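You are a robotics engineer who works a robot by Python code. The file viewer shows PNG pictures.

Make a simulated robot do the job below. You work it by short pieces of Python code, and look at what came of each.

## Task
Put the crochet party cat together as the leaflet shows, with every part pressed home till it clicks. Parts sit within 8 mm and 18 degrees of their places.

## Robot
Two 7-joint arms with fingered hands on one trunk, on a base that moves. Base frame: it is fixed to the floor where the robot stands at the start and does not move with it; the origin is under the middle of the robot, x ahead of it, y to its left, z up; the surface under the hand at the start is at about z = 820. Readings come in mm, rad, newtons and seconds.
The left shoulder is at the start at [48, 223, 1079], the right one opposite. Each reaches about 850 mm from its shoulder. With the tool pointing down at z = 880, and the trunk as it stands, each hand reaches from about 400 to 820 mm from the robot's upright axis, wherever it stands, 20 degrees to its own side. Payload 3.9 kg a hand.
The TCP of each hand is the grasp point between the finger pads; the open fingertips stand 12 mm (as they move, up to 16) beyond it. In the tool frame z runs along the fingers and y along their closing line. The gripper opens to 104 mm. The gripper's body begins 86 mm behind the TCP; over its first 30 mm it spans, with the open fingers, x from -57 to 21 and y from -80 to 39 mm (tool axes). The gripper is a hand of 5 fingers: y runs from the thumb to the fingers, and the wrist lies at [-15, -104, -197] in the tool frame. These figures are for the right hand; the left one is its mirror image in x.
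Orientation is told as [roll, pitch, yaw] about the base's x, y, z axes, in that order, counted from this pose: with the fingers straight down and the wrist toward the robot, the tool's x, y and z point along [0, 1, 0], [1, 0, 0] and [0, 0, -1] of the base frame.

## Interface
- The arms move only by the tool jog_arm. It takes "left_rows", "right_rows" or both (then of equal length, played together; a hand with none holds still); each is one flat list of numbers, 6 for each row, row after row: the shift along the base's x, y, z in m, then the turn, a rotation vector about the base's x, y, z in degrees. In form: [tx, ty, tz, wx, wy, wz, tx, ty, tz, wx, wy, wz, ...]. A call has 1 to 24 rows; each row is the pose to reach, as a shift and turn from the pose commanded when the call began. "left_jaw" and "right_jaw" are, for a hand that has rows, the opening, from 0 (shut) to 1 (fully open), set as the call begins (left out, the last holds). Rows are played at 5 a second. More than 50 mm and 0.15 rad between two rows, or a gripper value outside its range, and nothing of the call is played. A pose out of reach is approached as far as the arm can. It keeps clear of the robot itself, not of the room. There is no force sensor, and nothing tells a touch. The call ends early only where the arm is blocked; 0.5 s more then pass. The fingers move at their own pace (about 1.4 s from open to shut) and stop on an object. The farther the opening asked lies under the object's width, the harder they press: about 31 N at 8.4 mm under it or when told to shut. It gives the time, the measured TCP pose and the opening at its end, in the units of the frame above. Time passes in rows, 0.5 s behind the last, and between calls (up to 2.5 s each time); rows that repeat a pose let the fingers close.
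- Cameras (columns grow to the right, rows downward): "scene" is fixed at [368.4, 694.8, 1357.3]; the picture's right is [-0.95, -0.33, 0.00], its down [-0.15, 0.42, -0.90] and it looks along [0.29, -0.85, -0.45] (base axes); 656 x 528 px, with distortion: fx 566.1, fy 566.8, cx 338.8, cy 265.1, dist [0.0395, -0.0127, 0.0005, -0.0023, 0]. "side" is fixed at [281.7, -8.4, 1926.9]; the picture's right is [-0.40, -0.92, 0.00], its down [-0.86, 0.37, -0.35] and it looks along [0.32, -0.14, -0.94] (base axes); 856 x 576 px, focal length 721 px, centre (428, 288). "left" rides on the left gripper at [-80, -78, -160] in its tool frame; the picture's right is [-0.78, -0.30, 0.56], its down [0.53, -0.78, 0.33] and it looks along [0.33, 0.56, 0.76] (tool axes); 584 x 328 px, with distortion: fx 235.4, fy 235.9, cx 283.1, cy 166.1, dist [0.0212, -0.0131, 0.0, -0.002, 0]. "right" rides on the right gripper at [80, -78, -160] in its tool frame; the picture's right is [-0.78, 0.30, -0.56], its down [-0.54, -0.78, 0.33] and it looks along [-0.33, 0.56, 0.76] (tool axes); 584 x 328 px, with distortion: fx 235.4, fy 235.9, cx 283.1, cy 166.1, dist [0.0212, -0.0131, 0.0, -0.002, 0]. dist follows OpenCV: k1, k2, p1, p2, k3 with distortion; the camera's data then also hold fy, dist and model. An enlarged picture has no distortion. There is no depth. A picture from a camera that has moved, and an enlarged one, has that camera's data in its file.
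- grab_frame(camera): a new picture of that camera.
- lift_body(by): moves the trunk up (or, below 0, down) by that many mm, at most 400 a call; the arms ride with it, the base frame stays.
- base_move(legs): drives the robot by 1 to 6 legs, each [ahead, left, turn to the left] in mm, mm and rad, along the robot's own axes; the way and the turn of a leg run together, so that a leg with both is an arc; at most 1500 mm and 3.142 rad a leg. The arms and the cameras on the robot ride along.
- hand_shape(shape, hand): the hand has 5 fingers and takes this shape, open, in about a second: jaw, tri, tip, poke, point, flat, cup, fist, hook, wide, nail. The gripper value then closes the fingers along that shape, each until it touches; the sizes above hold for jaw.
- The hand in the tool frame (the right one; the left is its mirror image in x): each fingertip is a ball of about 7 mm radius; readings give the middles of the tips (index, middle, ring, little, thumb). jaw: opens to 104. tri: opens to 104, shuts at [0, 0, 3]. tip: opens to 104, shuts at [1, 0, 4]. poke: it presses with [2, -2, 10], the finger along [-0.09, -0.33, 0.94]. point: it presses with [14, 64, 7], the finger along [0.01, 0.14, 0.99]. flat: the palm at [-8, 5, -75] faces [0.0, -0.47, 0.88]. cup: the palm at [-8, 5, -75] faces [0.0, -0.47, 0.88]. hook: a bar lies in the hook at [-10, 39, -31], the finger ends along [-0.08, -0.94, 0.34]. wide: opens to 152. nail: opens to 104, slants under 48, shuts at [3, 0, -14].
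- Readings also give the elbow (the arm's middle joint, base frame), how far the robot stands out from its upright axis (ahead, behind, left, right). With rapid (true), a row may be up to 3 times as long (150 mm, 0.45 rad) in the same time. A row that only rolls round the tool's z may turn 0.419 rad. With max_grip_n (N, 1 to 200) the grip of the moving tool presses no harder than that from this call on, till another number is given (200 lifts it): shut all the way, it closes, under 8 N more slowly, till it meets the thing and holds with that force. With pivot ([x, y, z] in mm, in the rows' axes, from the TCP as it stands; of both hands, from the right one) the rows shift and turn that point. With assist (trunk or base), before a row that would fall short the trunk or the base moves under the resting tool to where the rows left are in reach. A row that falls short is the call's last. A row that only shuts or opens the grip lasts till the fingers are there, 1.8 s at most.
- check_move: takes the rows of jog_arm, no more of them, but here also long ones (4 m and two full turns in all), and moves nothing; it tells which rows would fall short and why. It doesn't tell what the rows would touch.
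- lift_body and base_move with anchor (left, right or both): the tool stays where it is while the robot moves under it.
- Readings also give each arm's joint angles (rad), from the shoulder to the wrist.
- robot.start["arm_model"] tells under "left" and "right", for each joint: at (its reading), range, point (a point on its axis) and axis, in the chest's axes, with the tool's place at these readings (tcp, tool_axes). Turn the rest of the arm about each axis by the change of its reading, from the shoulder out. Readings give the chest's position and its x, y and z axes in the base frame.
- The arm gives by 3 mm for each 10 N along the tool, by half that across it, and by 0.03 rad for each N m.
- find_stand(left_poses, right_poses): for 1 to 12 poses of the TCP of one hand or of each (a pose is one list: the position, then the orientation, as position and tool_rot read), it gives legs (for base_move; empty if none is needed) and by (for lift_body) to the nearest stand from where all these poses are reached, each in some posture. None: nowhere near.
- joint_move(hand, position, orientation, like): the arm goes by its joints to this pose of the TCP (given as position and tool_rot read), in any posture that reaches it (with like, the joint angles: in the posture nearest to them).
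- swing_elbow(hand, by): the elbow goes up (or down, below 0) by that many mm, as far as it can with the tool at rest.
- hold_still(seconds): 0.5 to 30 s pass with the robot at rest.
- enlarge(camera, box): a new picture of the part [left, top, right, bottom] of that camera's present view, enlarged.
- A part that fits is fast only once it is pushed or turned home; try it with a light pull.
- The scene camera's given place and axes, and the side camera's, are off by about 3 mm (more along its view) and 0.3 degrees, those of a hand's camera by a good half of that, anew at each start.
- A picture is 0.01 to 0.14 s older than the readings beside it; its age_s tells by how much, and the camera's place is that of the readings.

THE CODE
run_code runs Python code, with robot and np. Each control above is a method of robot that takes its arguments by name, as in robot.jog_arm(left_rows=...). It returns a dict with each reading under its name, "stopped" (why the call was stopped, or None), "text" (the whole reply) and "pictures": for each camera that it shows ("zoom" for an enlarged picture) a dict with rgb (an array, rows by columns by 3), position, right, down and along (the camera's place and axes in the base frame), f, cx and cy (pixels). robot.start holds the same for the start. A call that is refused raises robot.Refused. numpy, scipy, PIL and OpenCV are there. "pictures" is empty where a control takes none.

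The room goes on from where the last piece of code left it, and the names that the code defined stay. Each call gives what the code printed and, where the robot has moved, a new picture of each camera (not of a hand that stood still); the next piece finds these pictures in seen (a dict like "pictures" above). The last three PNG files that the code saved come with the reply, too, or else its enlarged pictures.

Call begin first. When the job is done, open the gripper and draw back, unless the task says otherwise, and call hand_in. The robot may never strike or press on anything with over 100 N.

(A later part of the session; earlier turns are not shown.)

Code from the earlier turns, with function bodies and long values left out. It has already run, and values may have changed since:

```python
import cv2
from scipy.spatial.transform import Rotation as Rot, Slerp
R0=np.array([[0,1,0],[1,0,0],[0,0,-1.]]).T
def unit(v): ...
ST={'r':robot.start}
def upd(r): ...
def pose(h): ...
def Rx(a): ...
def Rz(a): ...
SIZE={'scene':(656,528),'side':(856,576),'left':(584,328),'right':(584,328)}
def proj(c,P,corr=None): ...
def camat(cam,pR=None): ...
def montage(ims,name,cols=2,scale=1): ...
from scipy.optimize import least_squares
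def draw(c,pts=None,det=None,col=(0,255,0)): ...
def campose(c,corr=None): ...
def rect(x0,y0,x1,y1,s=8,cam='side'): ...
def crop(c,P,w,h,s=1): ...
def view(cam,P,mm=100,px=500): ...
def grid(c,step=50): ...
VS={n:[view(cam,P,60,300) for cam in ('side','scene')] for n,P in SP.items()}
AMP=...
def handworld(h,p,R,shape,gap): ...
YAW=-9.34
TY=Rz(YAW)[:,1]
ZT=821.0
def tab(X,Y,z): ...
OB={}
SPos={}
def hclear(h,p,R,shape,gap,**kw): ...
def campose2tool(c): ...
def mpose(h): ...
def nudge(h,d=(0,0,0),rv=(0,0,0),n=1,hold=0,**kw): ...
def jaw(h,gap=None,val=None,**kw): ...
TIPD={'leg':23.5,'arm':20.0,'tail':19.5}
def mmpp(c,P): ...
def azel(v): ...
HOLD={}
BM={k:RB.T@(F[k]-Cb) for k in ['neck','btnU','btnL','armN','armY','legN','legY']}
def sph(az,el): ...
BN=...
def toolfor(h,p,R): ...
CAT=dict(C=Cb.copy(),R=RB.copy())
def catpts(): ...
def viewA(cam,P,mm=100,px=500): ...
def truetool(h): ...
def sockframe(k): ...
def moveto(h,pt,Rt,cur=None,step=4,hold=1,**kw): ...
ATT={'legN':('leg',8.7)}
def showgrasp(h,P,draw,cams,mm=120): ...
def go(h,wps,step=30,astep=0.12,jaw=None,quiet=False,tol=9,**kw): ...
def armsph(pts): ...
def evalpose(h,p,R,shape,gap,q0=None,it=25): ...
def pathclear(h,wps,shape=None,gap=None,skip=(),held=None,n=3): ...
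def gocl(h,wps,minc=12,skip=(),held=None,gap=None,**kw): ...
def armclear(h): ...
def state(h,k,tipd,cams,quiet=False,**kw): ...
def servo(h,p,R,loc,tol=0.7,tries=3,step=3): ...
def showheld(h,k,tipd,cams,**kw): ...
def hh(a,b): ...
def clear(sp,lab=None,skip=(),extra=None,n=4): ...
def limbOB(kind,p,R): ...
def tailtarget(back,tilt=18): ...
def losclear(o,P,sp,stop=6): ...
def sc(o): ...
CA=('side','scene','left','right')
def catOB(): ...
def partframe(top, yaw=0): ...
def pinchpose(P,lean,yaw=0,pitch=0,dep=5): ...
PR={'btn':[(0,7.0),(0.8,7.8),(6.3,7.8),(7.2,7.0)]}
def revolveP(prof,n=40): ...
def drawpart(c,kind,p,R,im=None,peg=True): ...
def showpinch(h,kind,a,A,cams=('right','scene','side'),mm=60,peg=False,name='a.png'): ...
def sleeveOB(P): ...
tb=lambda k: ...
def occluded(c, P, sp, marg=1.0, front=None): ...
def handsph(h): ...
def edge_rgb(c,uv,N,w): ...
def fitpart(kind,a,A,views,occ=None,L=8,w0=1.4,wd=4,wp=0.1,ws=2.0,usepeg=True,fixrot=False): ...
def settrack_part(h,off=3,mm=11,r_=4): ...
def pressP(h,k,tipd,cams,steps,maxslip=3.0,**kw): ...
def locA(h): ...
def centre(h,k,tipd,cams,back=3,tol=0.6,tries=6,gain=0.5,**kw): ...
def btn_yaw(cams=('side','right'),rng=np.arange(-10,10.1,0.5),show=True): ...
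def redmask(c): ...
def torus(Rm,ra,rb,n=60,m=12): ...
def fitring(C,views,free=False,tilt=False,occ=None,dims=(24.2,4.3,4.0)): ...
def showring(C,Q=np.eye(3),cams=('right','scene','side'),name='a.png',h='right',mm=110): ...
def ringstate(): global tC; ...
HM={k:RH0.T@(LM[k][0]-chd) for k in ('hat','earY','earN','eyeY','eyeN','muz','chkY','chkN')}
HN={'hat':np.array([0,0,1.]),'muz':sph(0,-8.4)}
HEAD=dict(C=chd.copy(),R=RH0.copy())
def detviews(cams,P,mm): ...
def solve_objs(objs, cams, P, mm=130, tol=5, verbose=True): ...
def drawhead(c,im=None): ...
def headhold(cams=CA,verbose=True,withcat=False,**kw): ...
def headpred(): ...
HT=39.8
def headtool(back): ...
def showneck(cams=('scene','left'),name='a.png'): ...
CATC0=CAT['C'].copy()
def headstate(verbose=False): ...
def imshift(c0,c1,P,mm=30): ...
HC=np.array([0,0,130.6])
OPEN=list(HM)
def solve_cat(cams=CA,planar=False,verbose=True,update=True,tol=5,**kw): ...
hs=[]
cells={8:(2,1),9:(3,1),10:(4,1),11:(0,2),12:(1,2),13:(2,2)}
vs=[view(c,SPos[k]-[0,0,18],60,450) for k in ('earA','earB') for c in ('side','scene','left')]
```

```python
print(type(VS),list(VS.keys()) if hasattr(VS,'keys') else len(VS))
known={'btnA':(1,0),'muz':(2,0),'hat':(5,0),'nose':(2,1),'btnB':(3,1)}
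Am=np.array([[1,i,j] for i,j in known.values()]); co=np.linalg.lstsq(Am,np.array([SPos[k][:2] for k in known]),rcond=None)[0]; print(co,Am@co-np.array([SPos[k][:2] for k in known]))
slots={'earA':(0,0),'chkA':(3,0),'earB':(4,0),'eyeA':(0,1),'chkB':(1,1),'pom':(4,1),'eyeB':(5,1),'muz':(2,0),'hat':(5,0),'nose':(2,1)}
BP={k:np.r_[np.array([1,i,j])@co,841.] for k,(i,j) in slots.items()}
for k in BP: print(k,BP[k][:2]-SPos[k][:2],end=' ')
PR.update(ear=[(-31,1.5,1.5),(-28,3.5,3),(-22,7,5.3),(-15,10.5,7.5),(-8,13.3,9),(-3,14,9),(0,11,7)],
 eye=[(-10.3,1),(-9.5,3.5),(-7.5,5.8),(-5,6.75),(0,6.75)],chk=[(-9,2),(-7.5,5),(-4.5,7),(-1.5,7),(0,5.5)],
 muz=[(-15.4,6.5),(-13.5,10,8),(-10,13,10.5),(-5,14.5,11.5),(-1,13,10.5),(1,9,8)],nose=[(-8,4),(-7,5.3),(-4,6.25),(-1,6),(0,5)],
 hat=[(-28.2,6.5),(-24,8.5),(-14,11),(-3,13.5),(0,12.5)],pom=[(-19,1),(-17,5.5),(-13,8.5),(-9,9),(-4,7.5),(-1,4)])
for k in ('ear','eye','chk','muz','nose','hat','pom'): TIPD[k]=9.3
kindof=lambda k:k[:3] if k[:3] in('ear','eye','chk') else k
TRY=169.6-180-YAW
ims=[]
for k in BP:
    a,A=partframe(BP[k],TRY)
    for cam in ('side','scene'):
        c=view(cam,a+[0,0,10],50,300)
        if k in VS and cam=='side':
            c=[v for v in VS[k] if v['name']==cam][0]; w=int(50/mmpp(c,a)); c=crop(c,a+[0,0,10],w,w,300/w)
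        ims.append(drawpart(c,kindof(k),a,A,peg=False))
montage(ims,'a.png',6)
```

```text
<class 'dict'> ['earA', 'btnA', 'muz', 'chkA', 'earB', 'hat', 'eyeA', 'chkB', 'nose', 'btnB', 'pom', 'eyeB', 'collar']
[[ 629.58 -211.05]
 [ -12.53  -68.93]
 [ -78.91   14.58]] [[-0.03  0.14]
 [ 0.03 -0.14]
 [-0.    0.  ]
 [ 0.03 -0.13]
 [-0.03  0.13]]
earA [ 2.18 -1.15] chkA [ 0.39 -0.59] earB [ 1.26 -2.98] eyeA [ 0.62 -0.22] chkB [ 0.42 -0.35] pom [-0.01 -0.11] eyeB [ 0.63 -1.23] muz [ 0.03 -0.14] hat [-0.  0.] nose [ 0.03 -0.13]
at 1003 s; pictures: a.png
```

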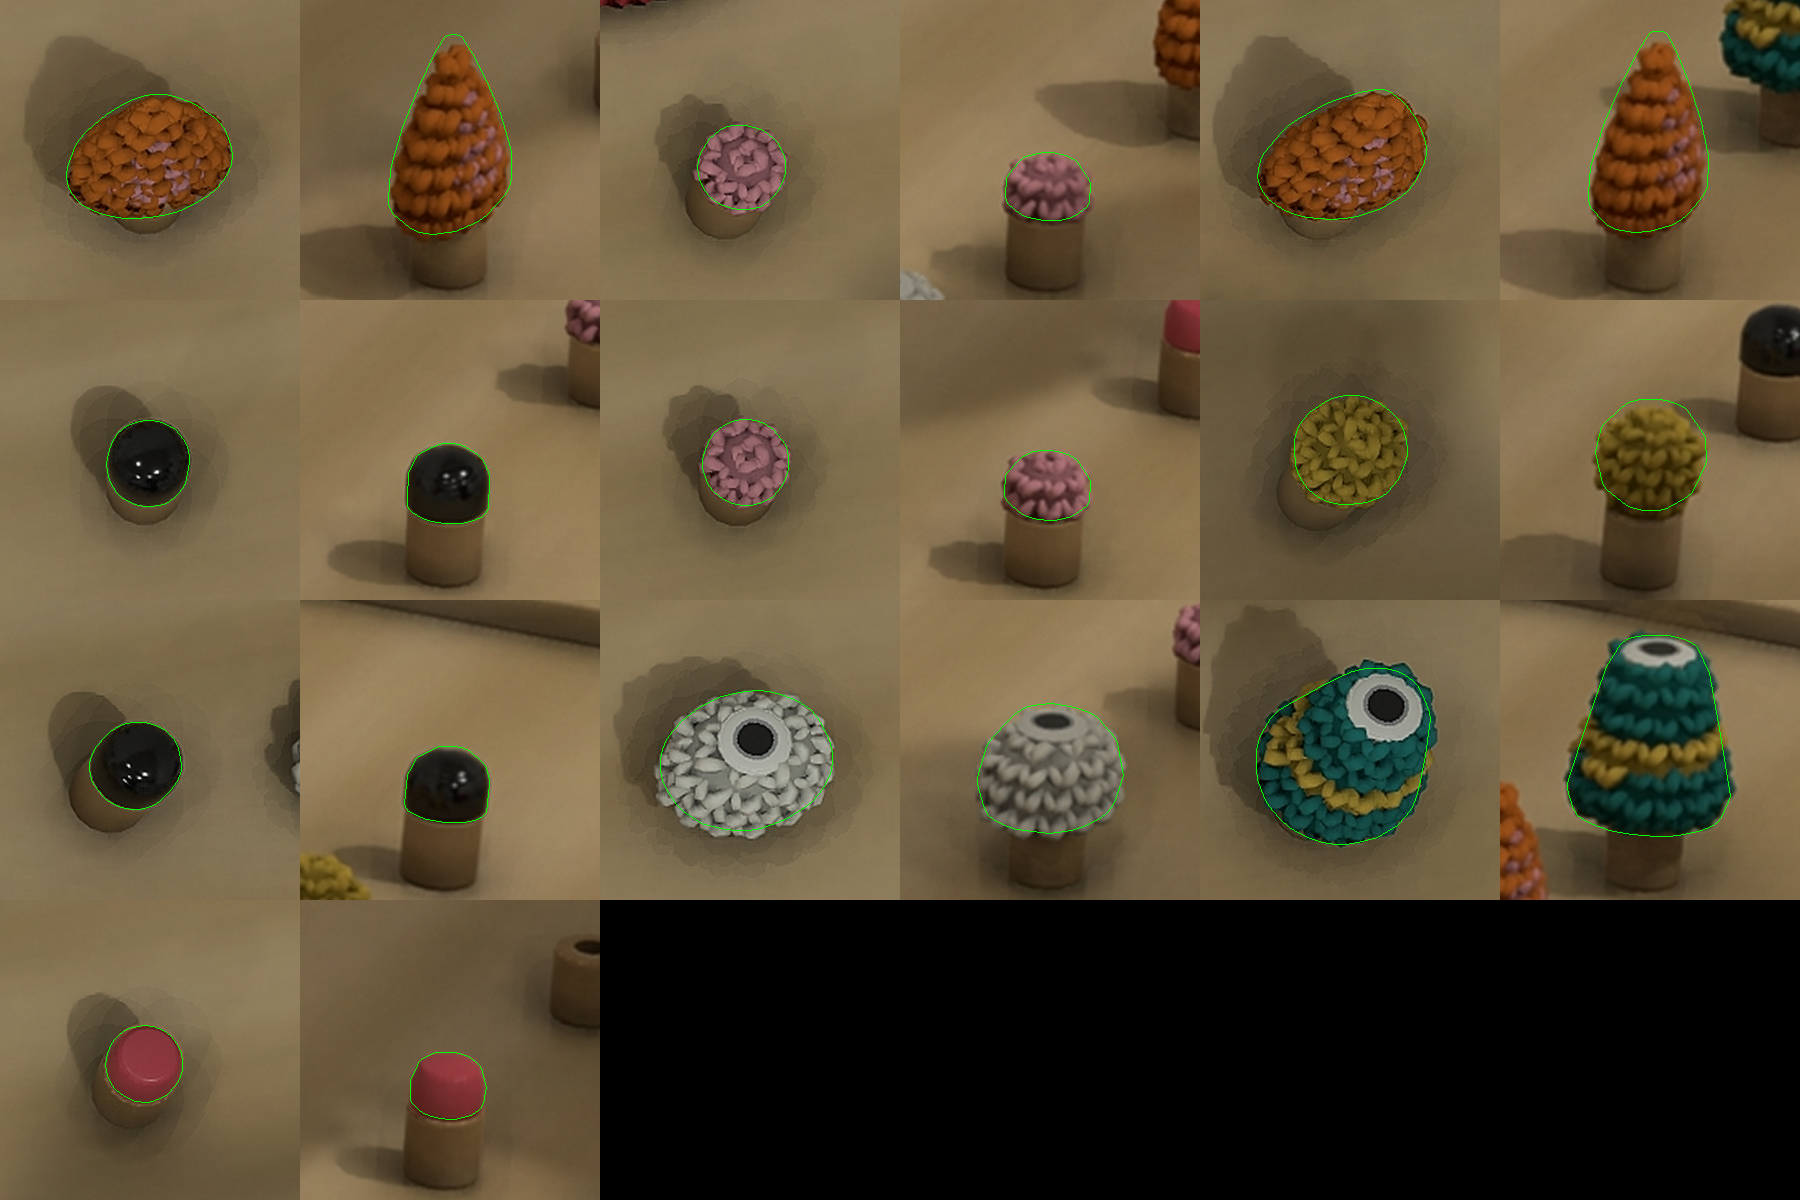

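```python
PR['ear']=[(-29,2,2),(-26.5,3.5,3),(-21,7,5.3),(-15,10.3,7.4),(-8,13.3,9),(-3,14,9),(0.7,11,7)]
PR['pom']=[(s+0.8,r_) for s,r_ in PR['pom']]
PR['muz']=[(-15.4,6.7),(-13.5,10.3,8.3),(-10,13.3,11),(-5,14.8,12),(-1,13.5,11),(1.5,9,8)]
def partsph(kind,a,A):
    o=[]
    for e in PR[kind]:
        rx,rz=e[1],e[-1]; r_=min(rz,6)
        for t_ in np.linspace(0,2*np.pi,8,endpoint=False) if rx>r_+0.5 else [0]:
            s_=np.clip(e[0],PR[kind][0][0]+r_,PR[kind][-1][0]-r_*0.6)
            o.append(list(a+A@np.array([(rx-r_)*np.cos(t_),s_,(rz-r_)*np.sin(t_)]))+[r_])
    return np.array(o)
for k in BP: OB[k]=np.vstack([partsph(kindof(k),*partframe(BP[k],TRY)),sleeveOB(BP[k])]); SPos[k]=BP[k].copy()
def eartarget(k,back):
    s,Qs=sockframe(k); n=Qs[:,0]; zc=-CAT['R'][:,0]; zc=unit(zc-(zc@n)*n)
    return s+n*(back+TIPD['ear']),np.c_[np.cross(-n,zc),-n,zc]
def headgrip(lean,dz=0,fx=-3,dyaw=0):
    Rh=Rz(azel(CAT['R'][:,0])[0]+90+dyaw)@Rx(-lean)@R0
    return CAT['C']+CAT['R']@(HC+[fx,0,dz])-Rh[:,2]*3.7,Rh
tailsp={'tail':limbOB('tail',*tailtarget(-8.7,20))}
ins={}
for k,lean in (('earY',0),('earY',-15),('earY',15),('earN',15),('earN',28)):
    pg,Rg=pinchpose(BP['earA']+[0,0,8],lean,TRY,dep=3.9); a,A=partframe(BP['earA'],TRY); H_=(Rg.T@(a-pg),Rg.T@A)
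    b,B=eartarget(k,-9); Rt=B@H_[1].T; pt=b-Rt@H_[0]; ins[k,lean]=handworld('right',pt,Rt,'tip',28)[0]
    print(k,lean,hclear('right',pt,Rt,'tip',28,n=1),evalpose('right',pt,Rt,'tip',15)[:3])
for shape in ('tri','jaw'):
  for lean in (55,65,75):
    ph,Rh=headgrip(lean); sp=handworld('left',ph,Rh,shape,78)[0]
    print(shape,lean,hclear('left',ph,Rh,shape,100,extra=tailsp,n=2),evalpose('left',ph,Rh,shape,80)[1:3],{k:round(hh(sp,v)) for k,v in ins.items()})
```

```text
earY 0 [(8.5, 'body', 'itip')] (array([ 1.71,  0.41, -1.34,  1.89,  1.31, -1.04, -0.3 ]), np.float64(0.0004026131875244394), np.float64(0.6234564461024157))
earY -15 [(8.5, 'body', 'itip')] (array([ 1.7 ,  0.34, -1.28,  1.68,  1.59, -1.16, -0.42]), np.float64(0.0003776610523022115), np.float64(0.7453883007763931))
earY 15 [(8.5, 'body', 'itip')] (array([ 1.7 ,  0.45, -1.42,  2.07,  0.94, -0.99, -0.15]), np.float64(0.001037409670830475), np.float64(0.44665777416083063))
earN 15 [(8.6, 'body', 'itip')] (array([ 1.76, -0.08, -1.29,  0.56,  2.06, -1.62, -0.86]), np.float64(0.00942409603536109), np.float64(0.3258945695546734))
earN 28 [(8.6, 'body', 'itip')] (array([ 1.7 ,  0.08, -1.2 ,  0.97,  1.85, -1.44, -0.74]), np.float64(0.0014589101512702423), np.float64(0.48487483262337716))
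tri 55 [(8.7, 'body', 'ttip'), (26.0, 'tail', 'curl')] (np.float64(0.0014913846097095807), np.float64(0.39746035493038967)) {('earY', 0): 6, ('earY', -15): 8, ('earY', 15): 3, ('earN', 15): 0, ('earN', 28): 1}
tri 65 [(8.7, 'body', 'ttip'), (19.0, 'tail', 'curl')] (np.float64(0.0016404721433128766), np.float64(0.41282737749483056)) {('earY', 0): 13, ('earY', -15): 13, ('earY', 15): 12, ('earN', 15): 6, ('earN', 28): 6}
tri 75 [(8.7, 'body', 'ttip'), (12.2, 'tail', 'curl')] (np.float64(0.001444372706022701), np.float64(0.44311928975243564)) {('earY', 0): 18, ('earY', -15): 18, ('earY', 15): 18, ('earN', 15): 11, ('earN', 28): 11}
jaw 55 [(8.7, 'body', 'ttip'), (50.3, 'tail', 't')] (np.float64(0.0014913846097095807), np.float64(0.39746035493038967)) {('earY', 0): 6, ('earY', -15): 8, ('earY', 15): 3, ('earN', 15): 0, ('earN', 28): 1}
jaw 65 [(8.7, 'body', 'ttip'), (45.7, 'tail', 't')] (np.float64(0.0016404721433128766), np.float64(0.41282737749483056)) {('earY', 0): 13, ('earY', -15): 13, ('earY', 15): 12, ('earN', 15): 7, ('earN', 28): 7}
jaw 75 [(8.7, 'body', 'ttip'), (38.7, 'tail', 't')] (np.float64(0.001444372706022701), np.float64(0.44311928975243564)) {('earY', 0): 18, ('earY', -15): 18, ('earY', 15): 18, ('earN', 15): 12, ('earN', 28): 12}
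at 1003 s; pictures: none, as the robot has not moved
```

```python
p,R=pose('left'); go('left',[(p+TY*30+[0,0,40],R)],step=15)
upd(robot.hand_shape(shape='tri',hand='left')); jaw('left',val=1.0)
ph,Rh=headgrip(72,dz=0.5)
gocl('left',[(ph-Rh[:,2]*75,Rh)],step=15,astep=0.08,gap=102)
solve_cat(CA,planar=True)
ph,Rh=headgrip(72,dz=0.5)
moveto('left',ph-Rh[:,2]*25,Rh,step=6,hold=2)
servo('left',ph,Rh,locA,step=4,tol=0.8)
print(armclear('left'))
showgrasp('left',CAT['C']+HC,lambda c:draw(c,{k:catpts()[k] for k in ('hat','earY','earN')}),('left','side','right'),mm=150)
```

```text
left at [659.8 259.7 967.2] err [-2.63 -0.6   0.9 ] [0. 0. 0.] gap 56.2 q [ 1.16  1.33 -1.06  1.85  2.16 -0.59  0.45]
left gap 97.0 [[-7.5, 58.7, 3.2], [9.3, 58.9, 4.0], [25.0, -6.6, -54.9], [35.3, -8.6, -62.2], [0.0, -59.4, 2.3]]
clear [(53.2, 'body', 'ttip', 4), (117.9, 'table', 'curl', 4), (162.8, 'leaflet', 'mtip', 0)]
left at [636.8 179.8 977.2] err [ 3.49  2.63 -0.77] [ 0.08 -0.   -0.08] gap 97.0 q [ 1.28  1.29 -1.32  2.09  1.47 -0.18  1.31]
obj 0 [635.66 104.75 821.01] yaw -93.3 tilt [ 0. -0.] moved [-0.    0.02 -0.  ] {'side': ['hat', 'earN', 'eyeY'], 'scene': ['hat', 'earY'], 'left': ['hat', 'earY'], 'right': ['hat', 'earN', 'eyeY', 'eyeN', 'muz']}
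rms 0.04
servo left err(tool) [ 0.52 -0.01 -0.24]
(133.3, 'table', '')
at 1025 s; pictures: scene, left, side, a.png
```

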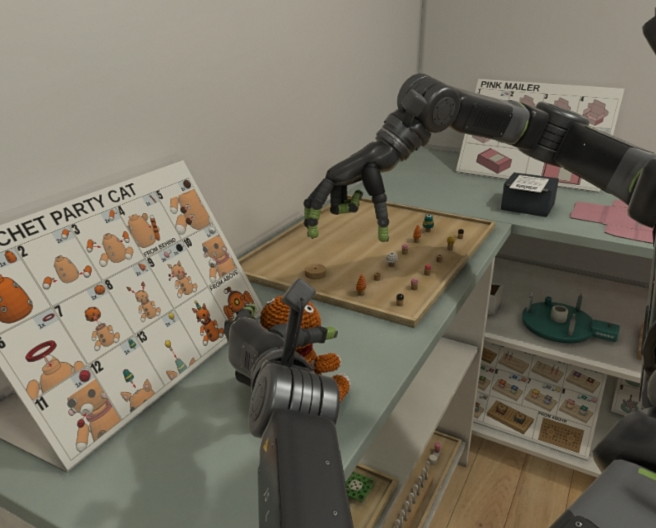

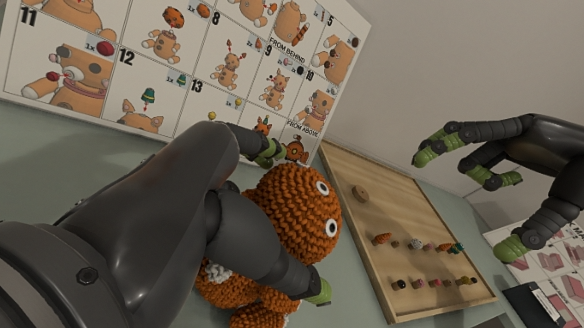

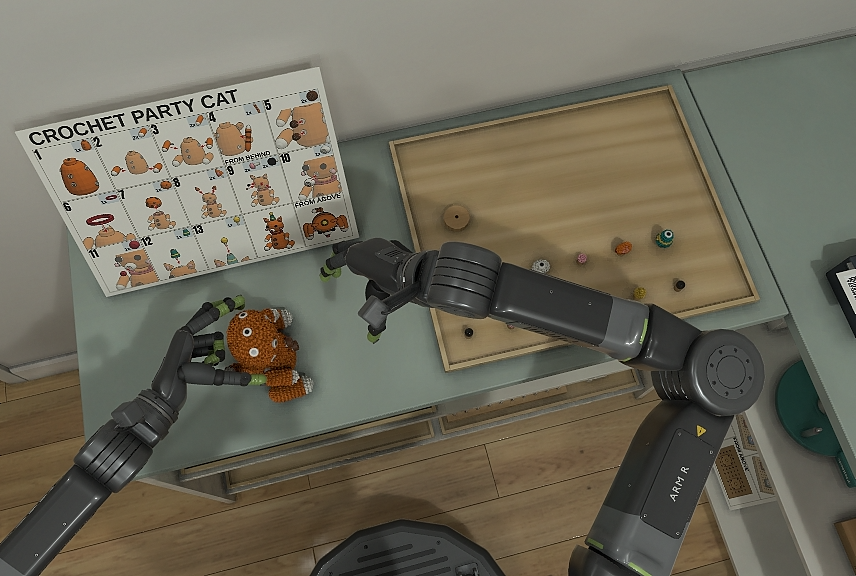

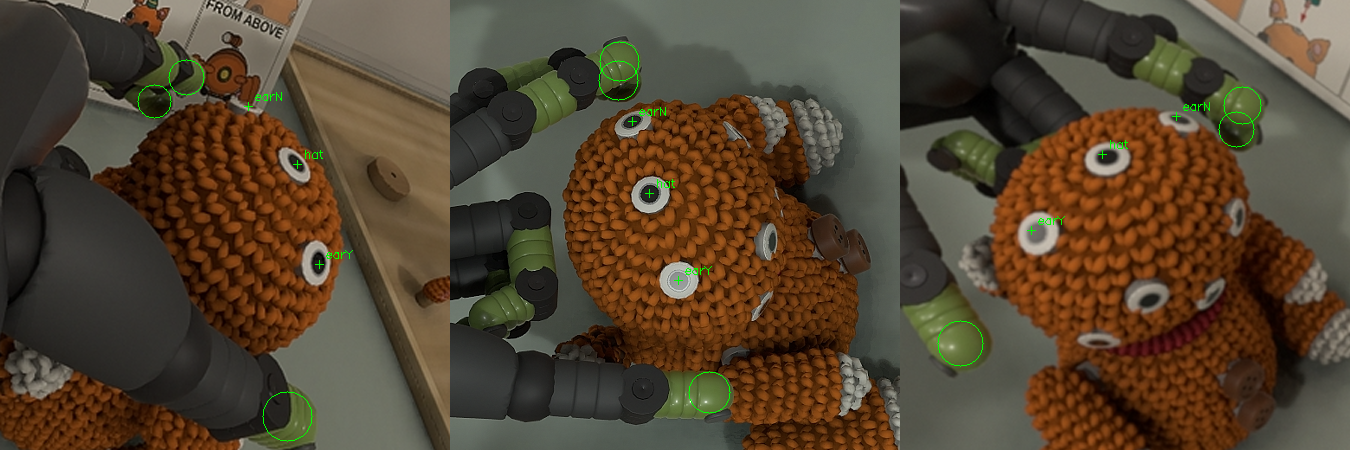

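```python
jaw('left',gap=85,max_grip_n=5); jaw('left',gap=68,max_grip_n=5); jaw('left',gap=60,max_grip_n=20)
solve_cat(CA); catOB()
TRAY={k:kindof(k) for k in BP}; EMPTY={'btnA':np.r_[np.array([1,1,0])@co,841.],'btnB':np.r_[np.array([1,3,1])@co,841.]}
def shift2d(c,kind,a,A,occ,w0=2.2):
    m=mmpp(c,a); W=revolveP(PR[kind],72)@A.T+a; uvw=proj(c,W); ang=np.linspace(0,2*np.pi,36,endpoint=False); DN=np.c_[np.cos(ang),np.sin(ang)]
    P=W[(uvw@DN.T).argmax(0)]; ok=~occluded(c,P,occ,2.0,front=5); uv=proj(c,P)
    ok&=(uv.min(1)>8)&(uv.max(1)<c['rgb'].shape[0]-8)
    if ok.sum()<20: return None
    uv,N=uv[ok],DN[ok]; d=np.zeros(2)
    for it in range(5):
        off,g=edge_rgb(c,uv+d,N,(w0,w0,1.2,0.9,0.7)[it]/m); w=np.clip(g/m/15,0,1)/(1+(off*m/(0.9 if it<2 else 0.4))**2)
        d+=np.linalg.solve((N.T*w)@N+0.05*np.eye(2),(N.T*w)@off)
    return d
def locT(h='right',verbose=False):
    cc=camat(h); o,Rc=campose(cc); W_,H_=SIZE[h]; obs=[]; cs=[]; occ=handsph(h); cand=[]
    for k in list(TRAY)+list(EMPTY):
        P=(BP[k]+[0,0,5]) if k in TRAY else EMPTY[k]
        if ((P-o)@Rc)[2]<60: continue
        uv=proj(cc,P)
        if 40<uv[0]<W_-40 and 35<uv[1]<H_-35 and losclear(o,P,occ[:-4],stop=0)>5: cand.append((np.linalg.norm(P-pose(h)[0]),k,P))
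    for _,k,P in sorted(cand,key=lambda x:x[0])[:4]:
        c=view(h,P+[0,0,5 if k in TRAY and TRAY[k] in('ear','hat') else 0],55,400); m=mmpp(c,P)
        if k in TRAY:
            d=shift2d(c,TRAY[k],*partframe(BP[k],TRY),occ)
            if d is None: continue
            sd=0.15 if TRAY[k] in('eye','nose') else 0.35
        else:
            g=cv2.GaussianBlur(c['rgb'][...,0].astype(np.float32),(0,0),1); u=proj(c,P); yy,xx=np.mgrid[:g.shape[0],:g.shape[1]]; near=np.hypot(xx-u[0],yy-u[1])*m<5.5
            thr=(np.percentile(g[near],5)+np.percentile(g[near],75))/2; mk=near&(g<thr)
            if mk.sum()*m*m<6 or (o-P)[2]/np.linalg.norm(o-P)<0.35: continue
            d=np.array([xx[mk].mean(),yy[mk].mean()])-u; sd=0.3
        obs.append((c,P,proj(c,P)+d,m/sd,k)); cs.append(c)
    if not obs: ST['adj']={}; print('no landmarks'); return mpose(h)
    p1,R1=pose(h); p2,R2=campose2tool(cs[0]); o=np.array(cs[0]['position'])
    def res(x):
        a=x*np.array([1,1,1,1e-3,1e-3,1e-3]); r=[]
        for c in cs: c['adj']=a
        for c,Q,uv,m,k in obs: r+=list((proj(c,Q)-uv)*m)
        pt=o+a[:3]+Rot.from_rotvec(a[3:]).apply(p2-o)
        return np.r_[r,x/np.array([.7,.7,.7,1.5,1.5,1.5]),(pt-p1)/0.7]
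    s=least_squares(res,np.zeros(6),loss='soft_l1'); r=res(s.x); ST['adj']={h:(o,cs[0]['adj'])}
    if verbose: print('locT',[x[4] for x in obs],s.x[:3],'res/sd',r[:2*len(obs)])
    return truetool(h)
K='earA'; KS='earN'
upd(robot.hand_shape(shape='tip',hand='right')); jaw('right',gap=36)
pg,Rg=pinchpose(BP[K]+[0,0,8],28,TRY,dep=3.9); a,A=partframe(BP[K],TRY)
print(hclear('right',pg,Rg,'tip',36),evalpose('right',pg,Rg,'tip',30)[:3])
gocl('right',[(tab(620,-40,990),Rz(YAW)@R0),(pg+[0,0,90],Rg),(pg+[0,0,30],Rg)],step=20,astep=0.1,minc=8)
locT('right',True); showpinch('right','ear',a,A,cams=('right','scene','left'),mm=80)
```

```text
left gap 83.7 [[-7.5, 50.1, 3.3], [9.6, 50.4, 4.3], [25.0, -6.6, -54.9], [35.3, -8.6, -62.2], [-0.3, -50.1, 3.3]]
left gap 76.3 [[-9.6, 45.9, 3.7], [8.9, 47.7, 4.0], [25.7, -7.4, -62.9], [36.4, -7.0, -67.1], [0.7, -46.1, 2.5]]
left gap 74.3 [[-9.6, 45.9, 3.7], [9.2, 46.2, 3.9], [24.8, -4.9, -65.5], [37.3, -4.6, -69.9], [0.2, -44.9, 2.5]]
obj 0 [635.51 105.16 820.96] yaw -93.2 tilt [ 0.1  -0.19] moved [-0.15  0.41 -0.05] {'side': ['hat', 'earN', 'eyeY'], 'scene': ['earY'], 'left': ['hat', 'earY'], 'right': ['hat', 'earN', 'eyeY', 'eyeN', 'muz']}
rms 0.04
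right gap 33.5 [[-0.2, 24.0, 3.9], [-8.5, -4.4, -47.1], [-25.4, -7.1, -55.7], [-36.4, -7.8, -62.4], [-0.3, -26.5, 2.8]]
[(8.5, 'earA', 'ttip'), (14.4, 'tray', 'itip'), (20.9, 'table', 'itip'), (28.9, 'rim', 'ttip')] (array([ 1.63,  0.71, -1.66,  1.84,  0.71, -1.6 ,  1.04]), np.float64(0.001563229018950342), np.float64(0.40976975167205754))
clear [(16.5, 'earA', 'ttip', 13), (44.4, 'tray', 'itip', 13), (47.9, 'rim', 'ttip', 13)]
right at [ 628.5 -209.   880.7] err [ 1.41 -0.25  1.74] [-0.1  -0.33  0.09] gap 33.5 q [ 1.79  0.69 -1.8   1.86  0.83 -1.56  1.09]
no landmarks
at 1037 s; pictures: scene, right, left, side, a.png
```

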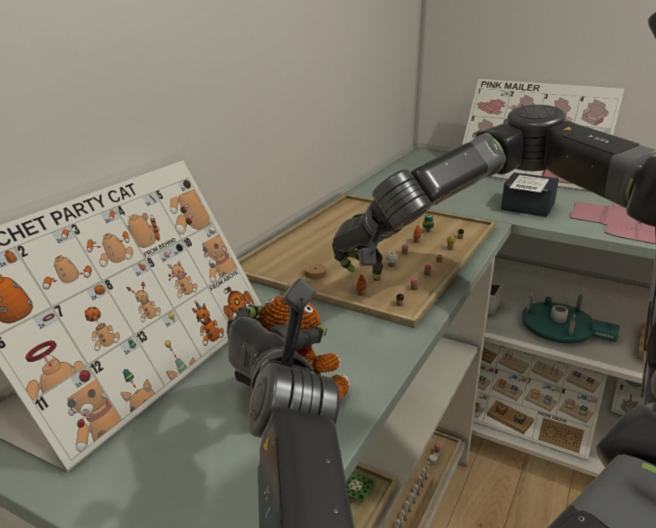

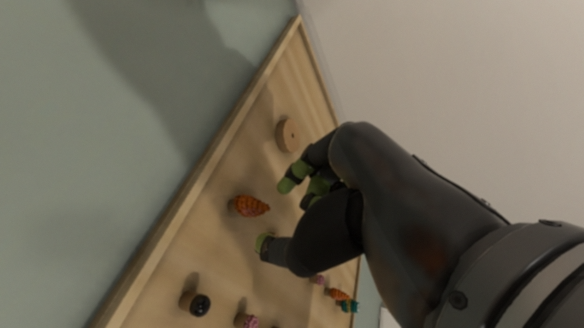

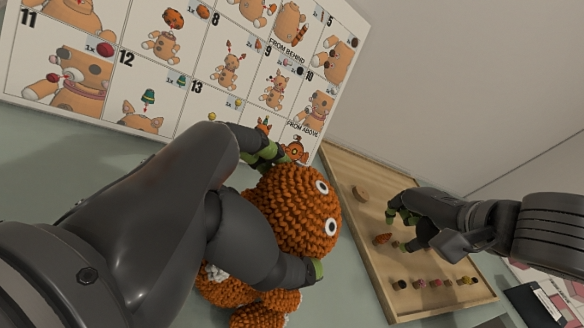

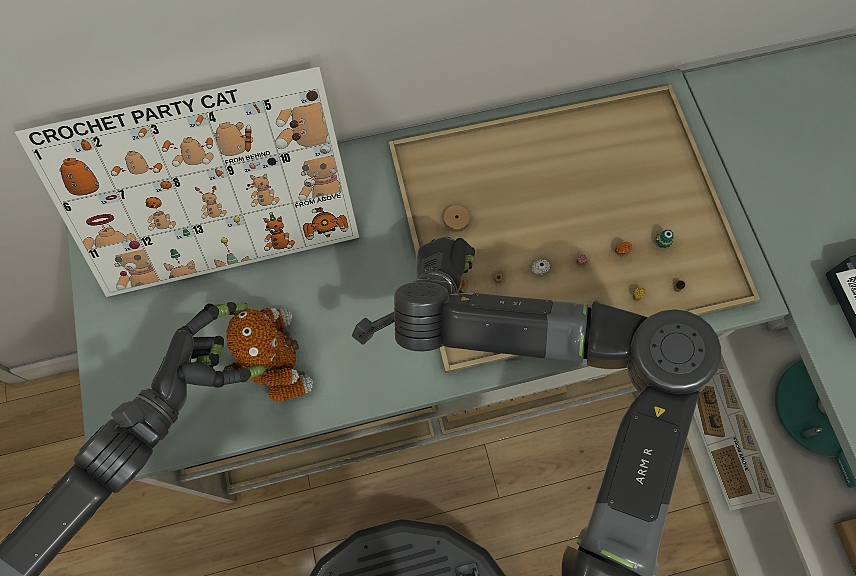

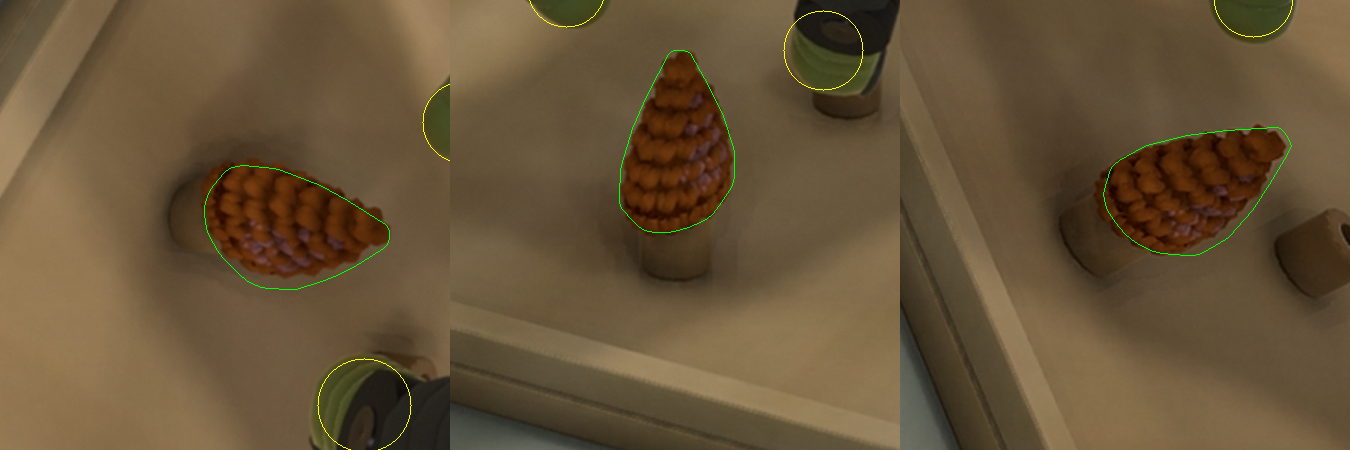

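```python
def handsph(h):
    p,R=pose(h); tips=np.array(ST['r'][h+'_fingertips']); g=tips[0,1]-tips[4,1]-14
    sp,lab=handworld(h,p,R,ST['r'][h+'_shape'],g); return sp[[l!='cam' for l in lab]]
locT('right',True)
servo('right',pg+[0,0,12],Rg,locT,step=5,tol=1.0)
servo('right',pg,Rg,locT,step=3,tol=0.6)
locT('right',True); showpinch('right','ear',a,A,cams=('right','scene','left'),mm=80)
```

```text
locT ['earA'] [-0.48  0.14  0.07] res/sd [0.11 0.49]
servo right err(tool) [0.65 0.21 0.16]
servo right err(tool) [ 0.5  -0.52 -0.78]
locT ['earA'] [-0.95  0.26  0.04] res/sd [0.02 0.09]
at 1042 s; pictures: scene, right, side, a.png
```

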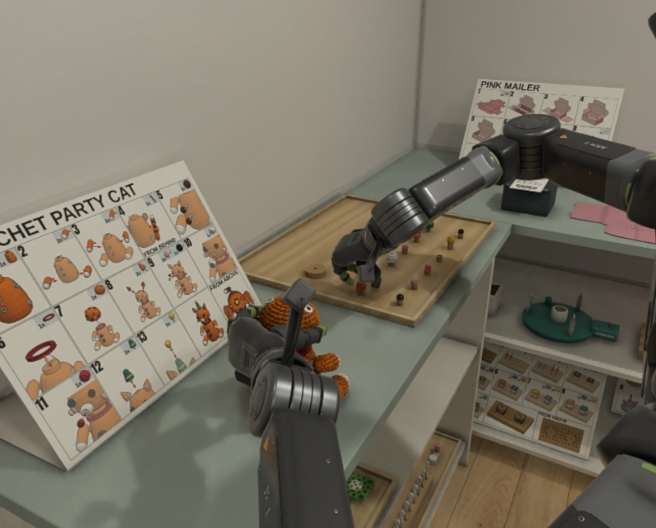

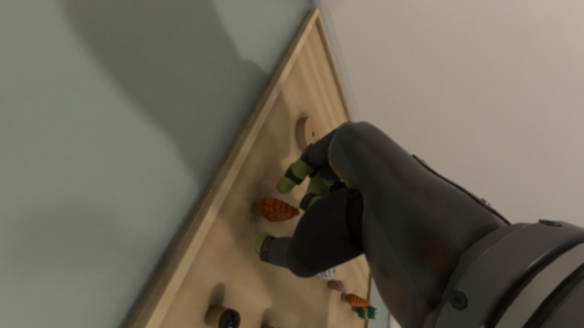

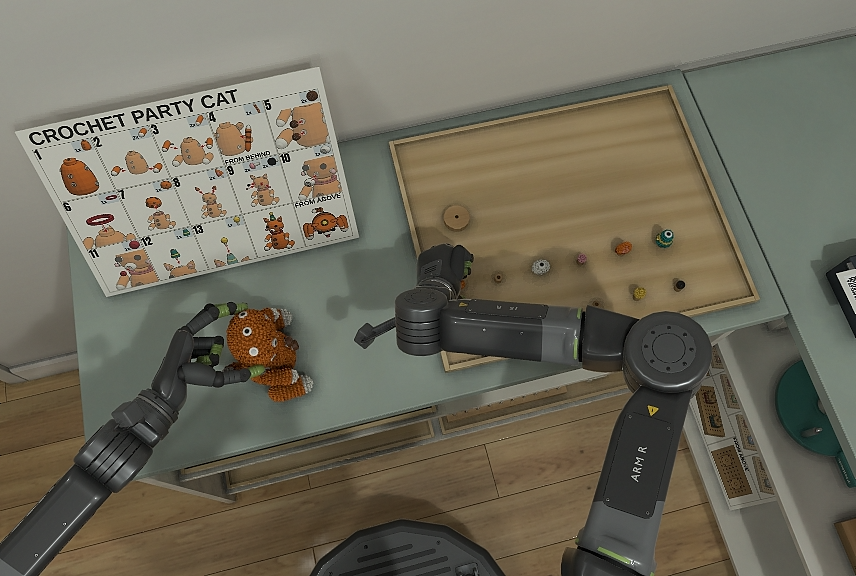

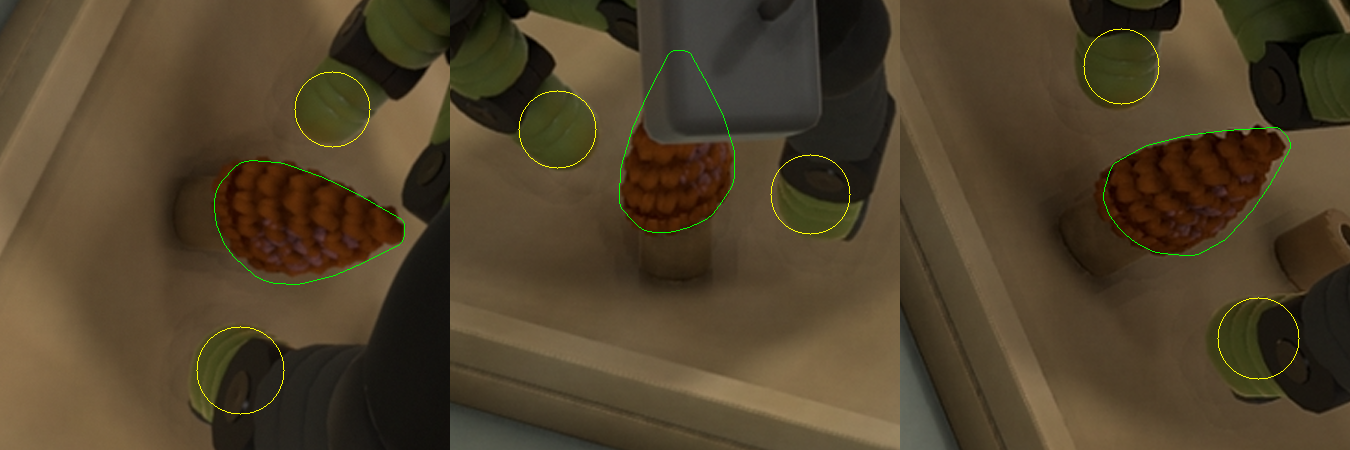

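```python
def close_lift(K,kind,a,A,gap0=20,force=10,lift=22):
    jaw('right',gap=gap0,max_grip_n=5); jaw('right',gap=max(gap0-13,0),max_grip_n=5); jaw('right',val=0,max_grip_n=force)
    p,R=locT('right'); HOLD['right']=(R.T@(a-p),R.T@A); print(HOLD['right'][0],HOLD['right'][1][:,1])
    nudge('right',(0,0,6),n=4); nudge('right',(0,0,lift-6),n=4,hold=1)
    TRAY.pop(K); EMPTY[K]=BP[K].copy(); OB[K]=sleeveOB(BP[K])
    p,R=locT('right'); b,B=p+R@HOLD['right'][0],R@HOLD['right'][1]
    showpinch('right',kind,b,B,peg=True,name='b.png',cams=('right','scene','left'),mm=70); print(ST['r']['right_finger_gap'])
close_lift(K,'ear',a,A,gap0=22)
def heldsp(h,kind):
    t,Q=HOLD[h]; return np.vstack([partsph(kind,t,Q),[list(t+Q[:,1]*(TIPD[kind]-2.5))+[2.5]]])
pi_,Ri_=toolfor('right',*eartarget(KS,22)); p,R=pose('right')
print(pathclear('right',[(p+[0,0,100],R),(tab(620,40,1040),Rz(YAW+45)@R0),(pi_+[0,0,25]-TY*50,Ri_),(pi_,Ri_)],held=heldsp('right','ear'),skip=(K,)))
```

```text
right gap 20.5 [[-0.2, 17.6, 4.3], [-8.5, -4.4, -47.1], [-24.4, -7.1, -54.0], [-36.4, -7.8, -62.4], [-0.4, -17.9, 3.6]]
right gap 11.1 [[0.9, 11.5, 3.8], [-9.6, -2.8, -52.1], [-25.6, -7.8, -59.3], [-35.9, -7.2, -65.9], [-0.5, -12.7, 2.5]]
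right gap 12.1 [[0.9, 11.5, 3.8], [-8.1, -1.7, -57.7], [-24.6, -5.5, -64.7], [-37.2, -5.5, -70.2], [-0.5, -12.7, 2.5]]
[ 4.58 -0.38 10.2 ] [0.47 0.   0.88]
11.4
[(24.7, 'body', 'held', 24), (29.1, 'other', 'held', 24), (46.5, 'tray', 'held', 0)]
at 1047 s; pictures: scene, right, side, b.png
```

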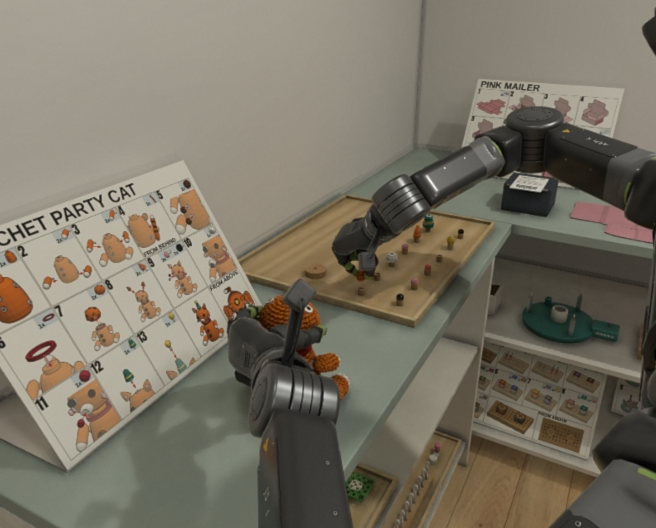

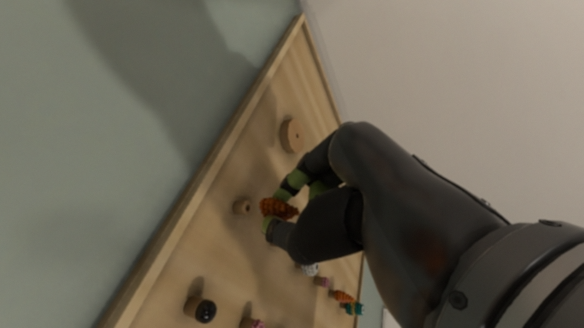

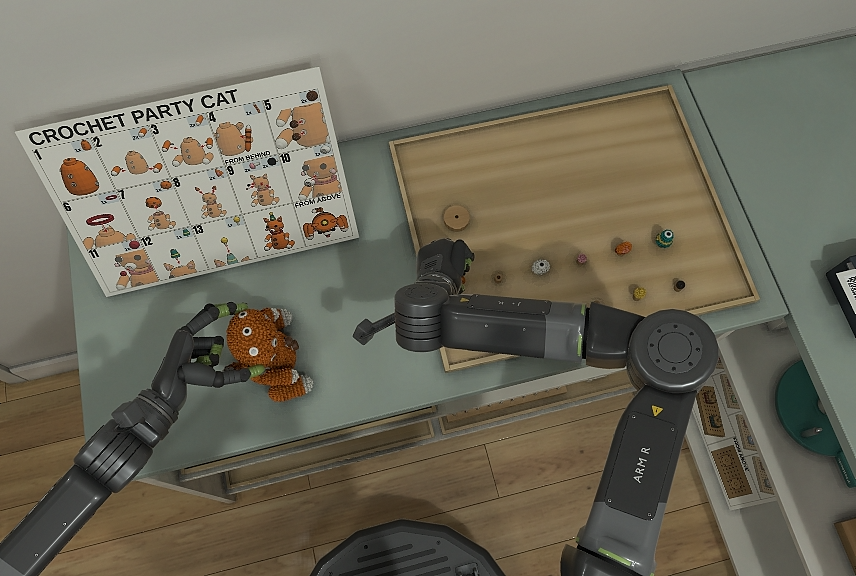

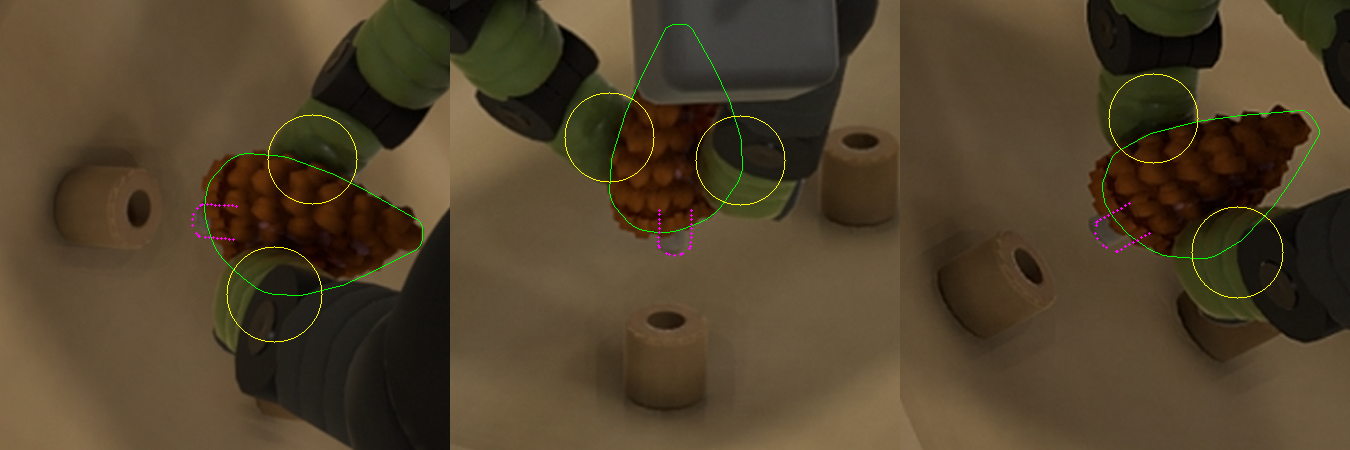

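```python
gocl('right',[(p+[0,0,100],R),(tab(620,40,1040),Rz(YAW+45)@R0),(pi_+[0,0,25]-TY*50,Ri_),(pi_,Ri_)],held=heldsp('right','ear'),skip=(K,),step=20,astep=0.09)
solve_cat(CA)
def meas(h,kind,cams,catcams=CA,planar=False,mm=45,**kw):
    solve_cat(catcams,verbose=False,planar=planar)
    p,R=truetool(h); t,Q=HOLD[h]; a0,A0=p+R@t,R@Q; tip0=a0+A0[:,1]*TIPD[kind]
    vv=[viewA(c,tip0-A0[:,1]*9,mm,450) for c in cams]
    a,A=fitpart(kind,a0,A0,vv,occ=np.vstack([handsph('left'),handsph('right'),OB['body']]),**kw); tip=a+A[:,1]*TIPD[kind]
    HOLD[h]=(R.T@(a-p),R.T@A); print('tip(tool)',R.T@(tip-p),'moved',R.T@(tip-tip0),'turn',np.degrees(R.T@np.cross(A0[:,1],A[:,1])),'origin',HOLD[h][0],'dir',HOLD[h][1][:,1])
    return a,A
H0=HOLD['right']
a,A=meas('right','ear',CA,ws=0.5,wd=15,mm=55,L=6)
```

```text
clear [(24.7, 'body', 'held', 24), (29.1, 'other', 'held', 24), (46.5, 'tray', 'held', 0)]
right at [ 686.5  101.  1014.8] err [-0.91  1.16  1.98] [ 0.21  0.27 -0.23] gap 11.5 q [ 1.78  0.02 -1.24  0.79  1.92 -1.48 -0.83]
obj 0 [637.52 105.94 821.23] yaw -93.4 tilt [-0.3  -0.19] moved [2.01 0.79 0.27] {'side': ['hat', 'earN', 'eyeY'], 'scene': ['earY', 'earN'], 'left': ['hat', 'earY'], 'right': ['hat', 'earY', 'earN', 'eyeY']}
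rms 0.04
tip(tool) [ 8.99  0.1  17.94] moved [ 0.06  0.46 -0.47] turn [-1.22 -0.48  0.64] origin [ 4.71 -0.14  9.69] dir [0.46 0.03 0.89]
at 1055 s; pictures: scene, right, side, fit.png
```

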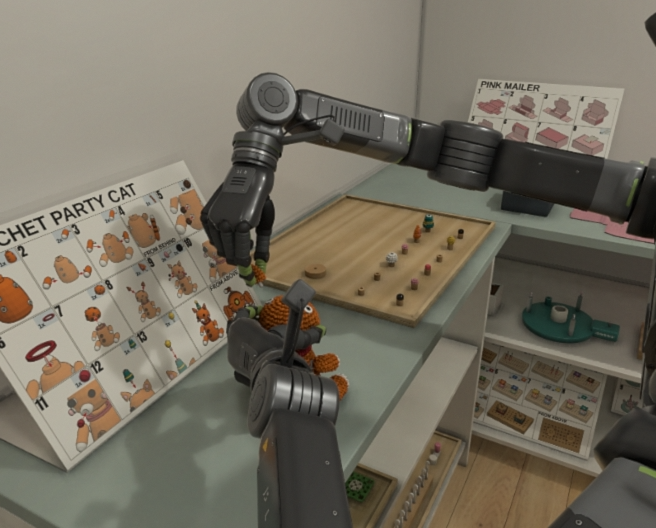

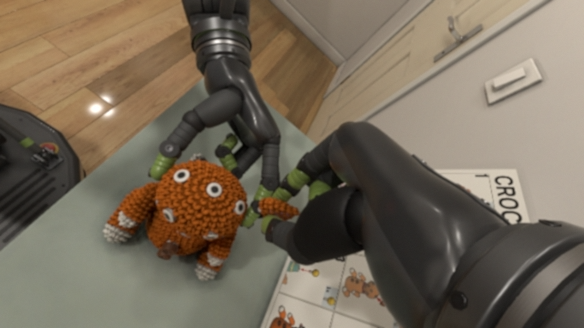

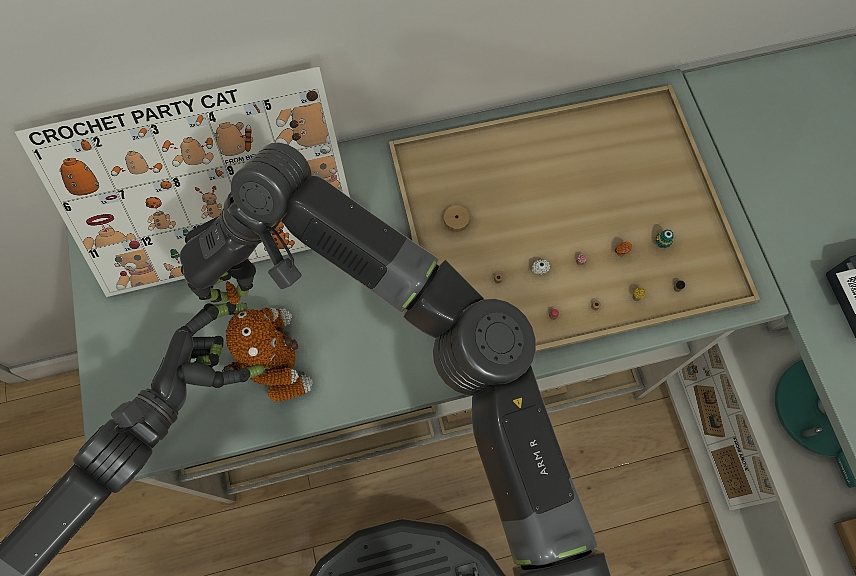

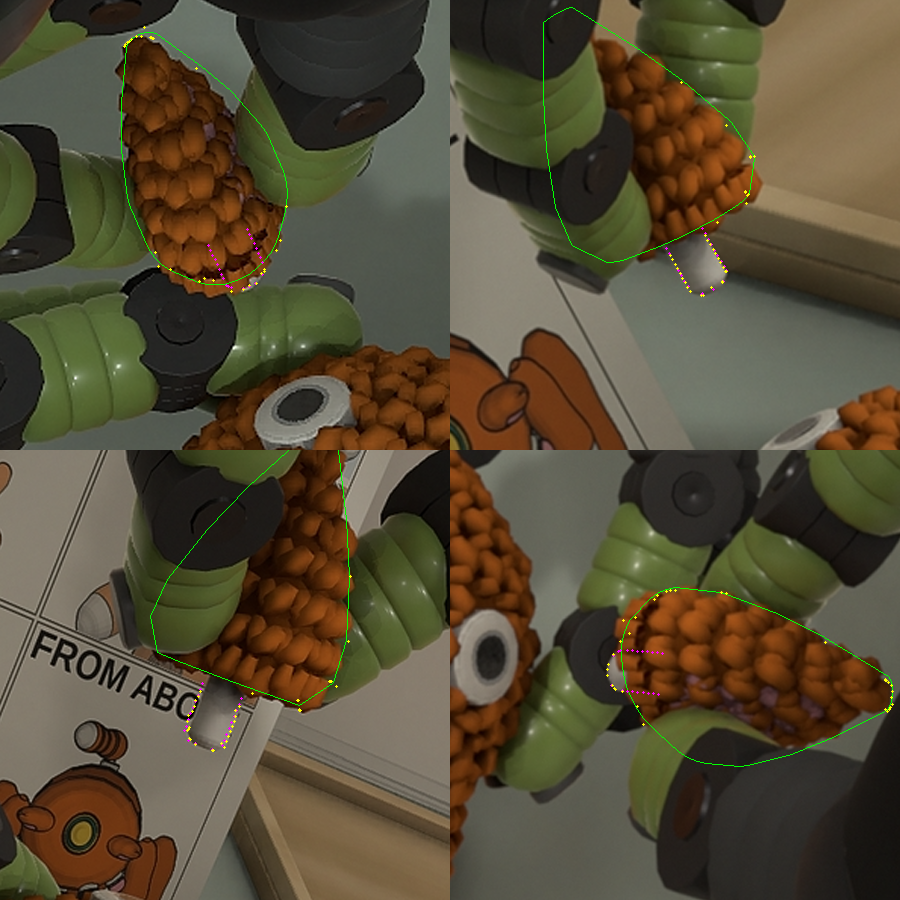

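```python
def lineup(h,k,kind,tfn,cams=CA,**kw):
    td=TIPD[kind]
    moveto(h,*toolfor(h,*tfn(10)),step=4,hold=2); e,sh=state(h,k,td,cams,**kw)
    nudge(h,sockframe(k)[1]@((np.array([3,0,0])-e)*[1,0.6,0.6]),n=3,hold=2)
    return centre(h,k,td,cams,**kw)
settrack_part('right',off=-3,mm=11,r_=8)
e=lineup('right',KS,'ear',lambda b:eartarget(KS,b))
showheld('right',KS,TIPD['ear'],('scene','left','right'))
pressP('right',KS,TIPD['ear'],CA,[e[0]+0.5,2.5,2.5,2])
showheld('right',KS,TIPD['ear'],('scene','left','right'),name='b.png')
```

```text
earN out/side/up [10.26  2.71 -0.26] ang [0.  0.2] shift [-0.    0.   -0.01] (1.00) | cat moved [ 0.02 -0.23 -0.01] z 821.2 yaw -93.4 tilt [-0.29 -0.21]
earN out/side/up [3.24 0.75 0.98] ang [0.09 0.07] shift [-0.    0.01 -0.01] (1.00) | cat moved [-0.25  0.04 -0.03] z 821.2 yaw -93.4 tilt [-0.21 -0.24]
earN out/side/up [ 2.96 -0.53  0.39] ang [0.14 0.16] shift [-0.    0.01 -0.01] (1.00) | cat moved [-0.1  -0.04 -0.03] z 821.1 yaw -93.3 tilt [-0.16 -0.21]
earN out/side/up [ 2.94  0.07 -0.19] ang [0.15 0.18] shift [-0.01  0.01 -0.01] (1.00) | cat moved [-0.01 -0.15  0.01] z 821.1 yaw -93.4 tilt [-0.17 -0.17]
  3.4 earN out/side/up [-0.19 -0.82 -0.75] ang [0.16 0.08] shift [-0.01  0.01 -0.01] (1.00) | cat moved [-0.02  0.05 -0.02] z 821.1 yaw -93.4 tilt [-0.18 -0.22]
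  5.9 earN out/side/up [-2.16 -0.04 -1.11] ang [0.01 0.08] shift [-0.21  0.08 -0.15] (0.99) | cat moved [0.12 0.46 0.03] z 821.1 yaw -93.3 tilt [-0.2  -0.35]
  8.4 earN out/side/up [-5.57 -0.09 -0.54] ang [0.11 0.14] shift [ 0.02  0.06 -0.04] (0.99) | cat moved [-0.02 -0.73 -0.03] z 821.1 yaw -93.4 tilt [-0.19 -0.14]
 10.4 earN out/side/up [-7.5  -0.34  0.05] ang [0.01 0.17] shift [0.12 0.04 0.03] (0.98) | cat moved [-0.05  0.51  0.07] z 821.2 yaw -93.3 tilt [-0.26 -0.35]
at 1062 s; pictures: scene, right, side, a.png, b.png
```

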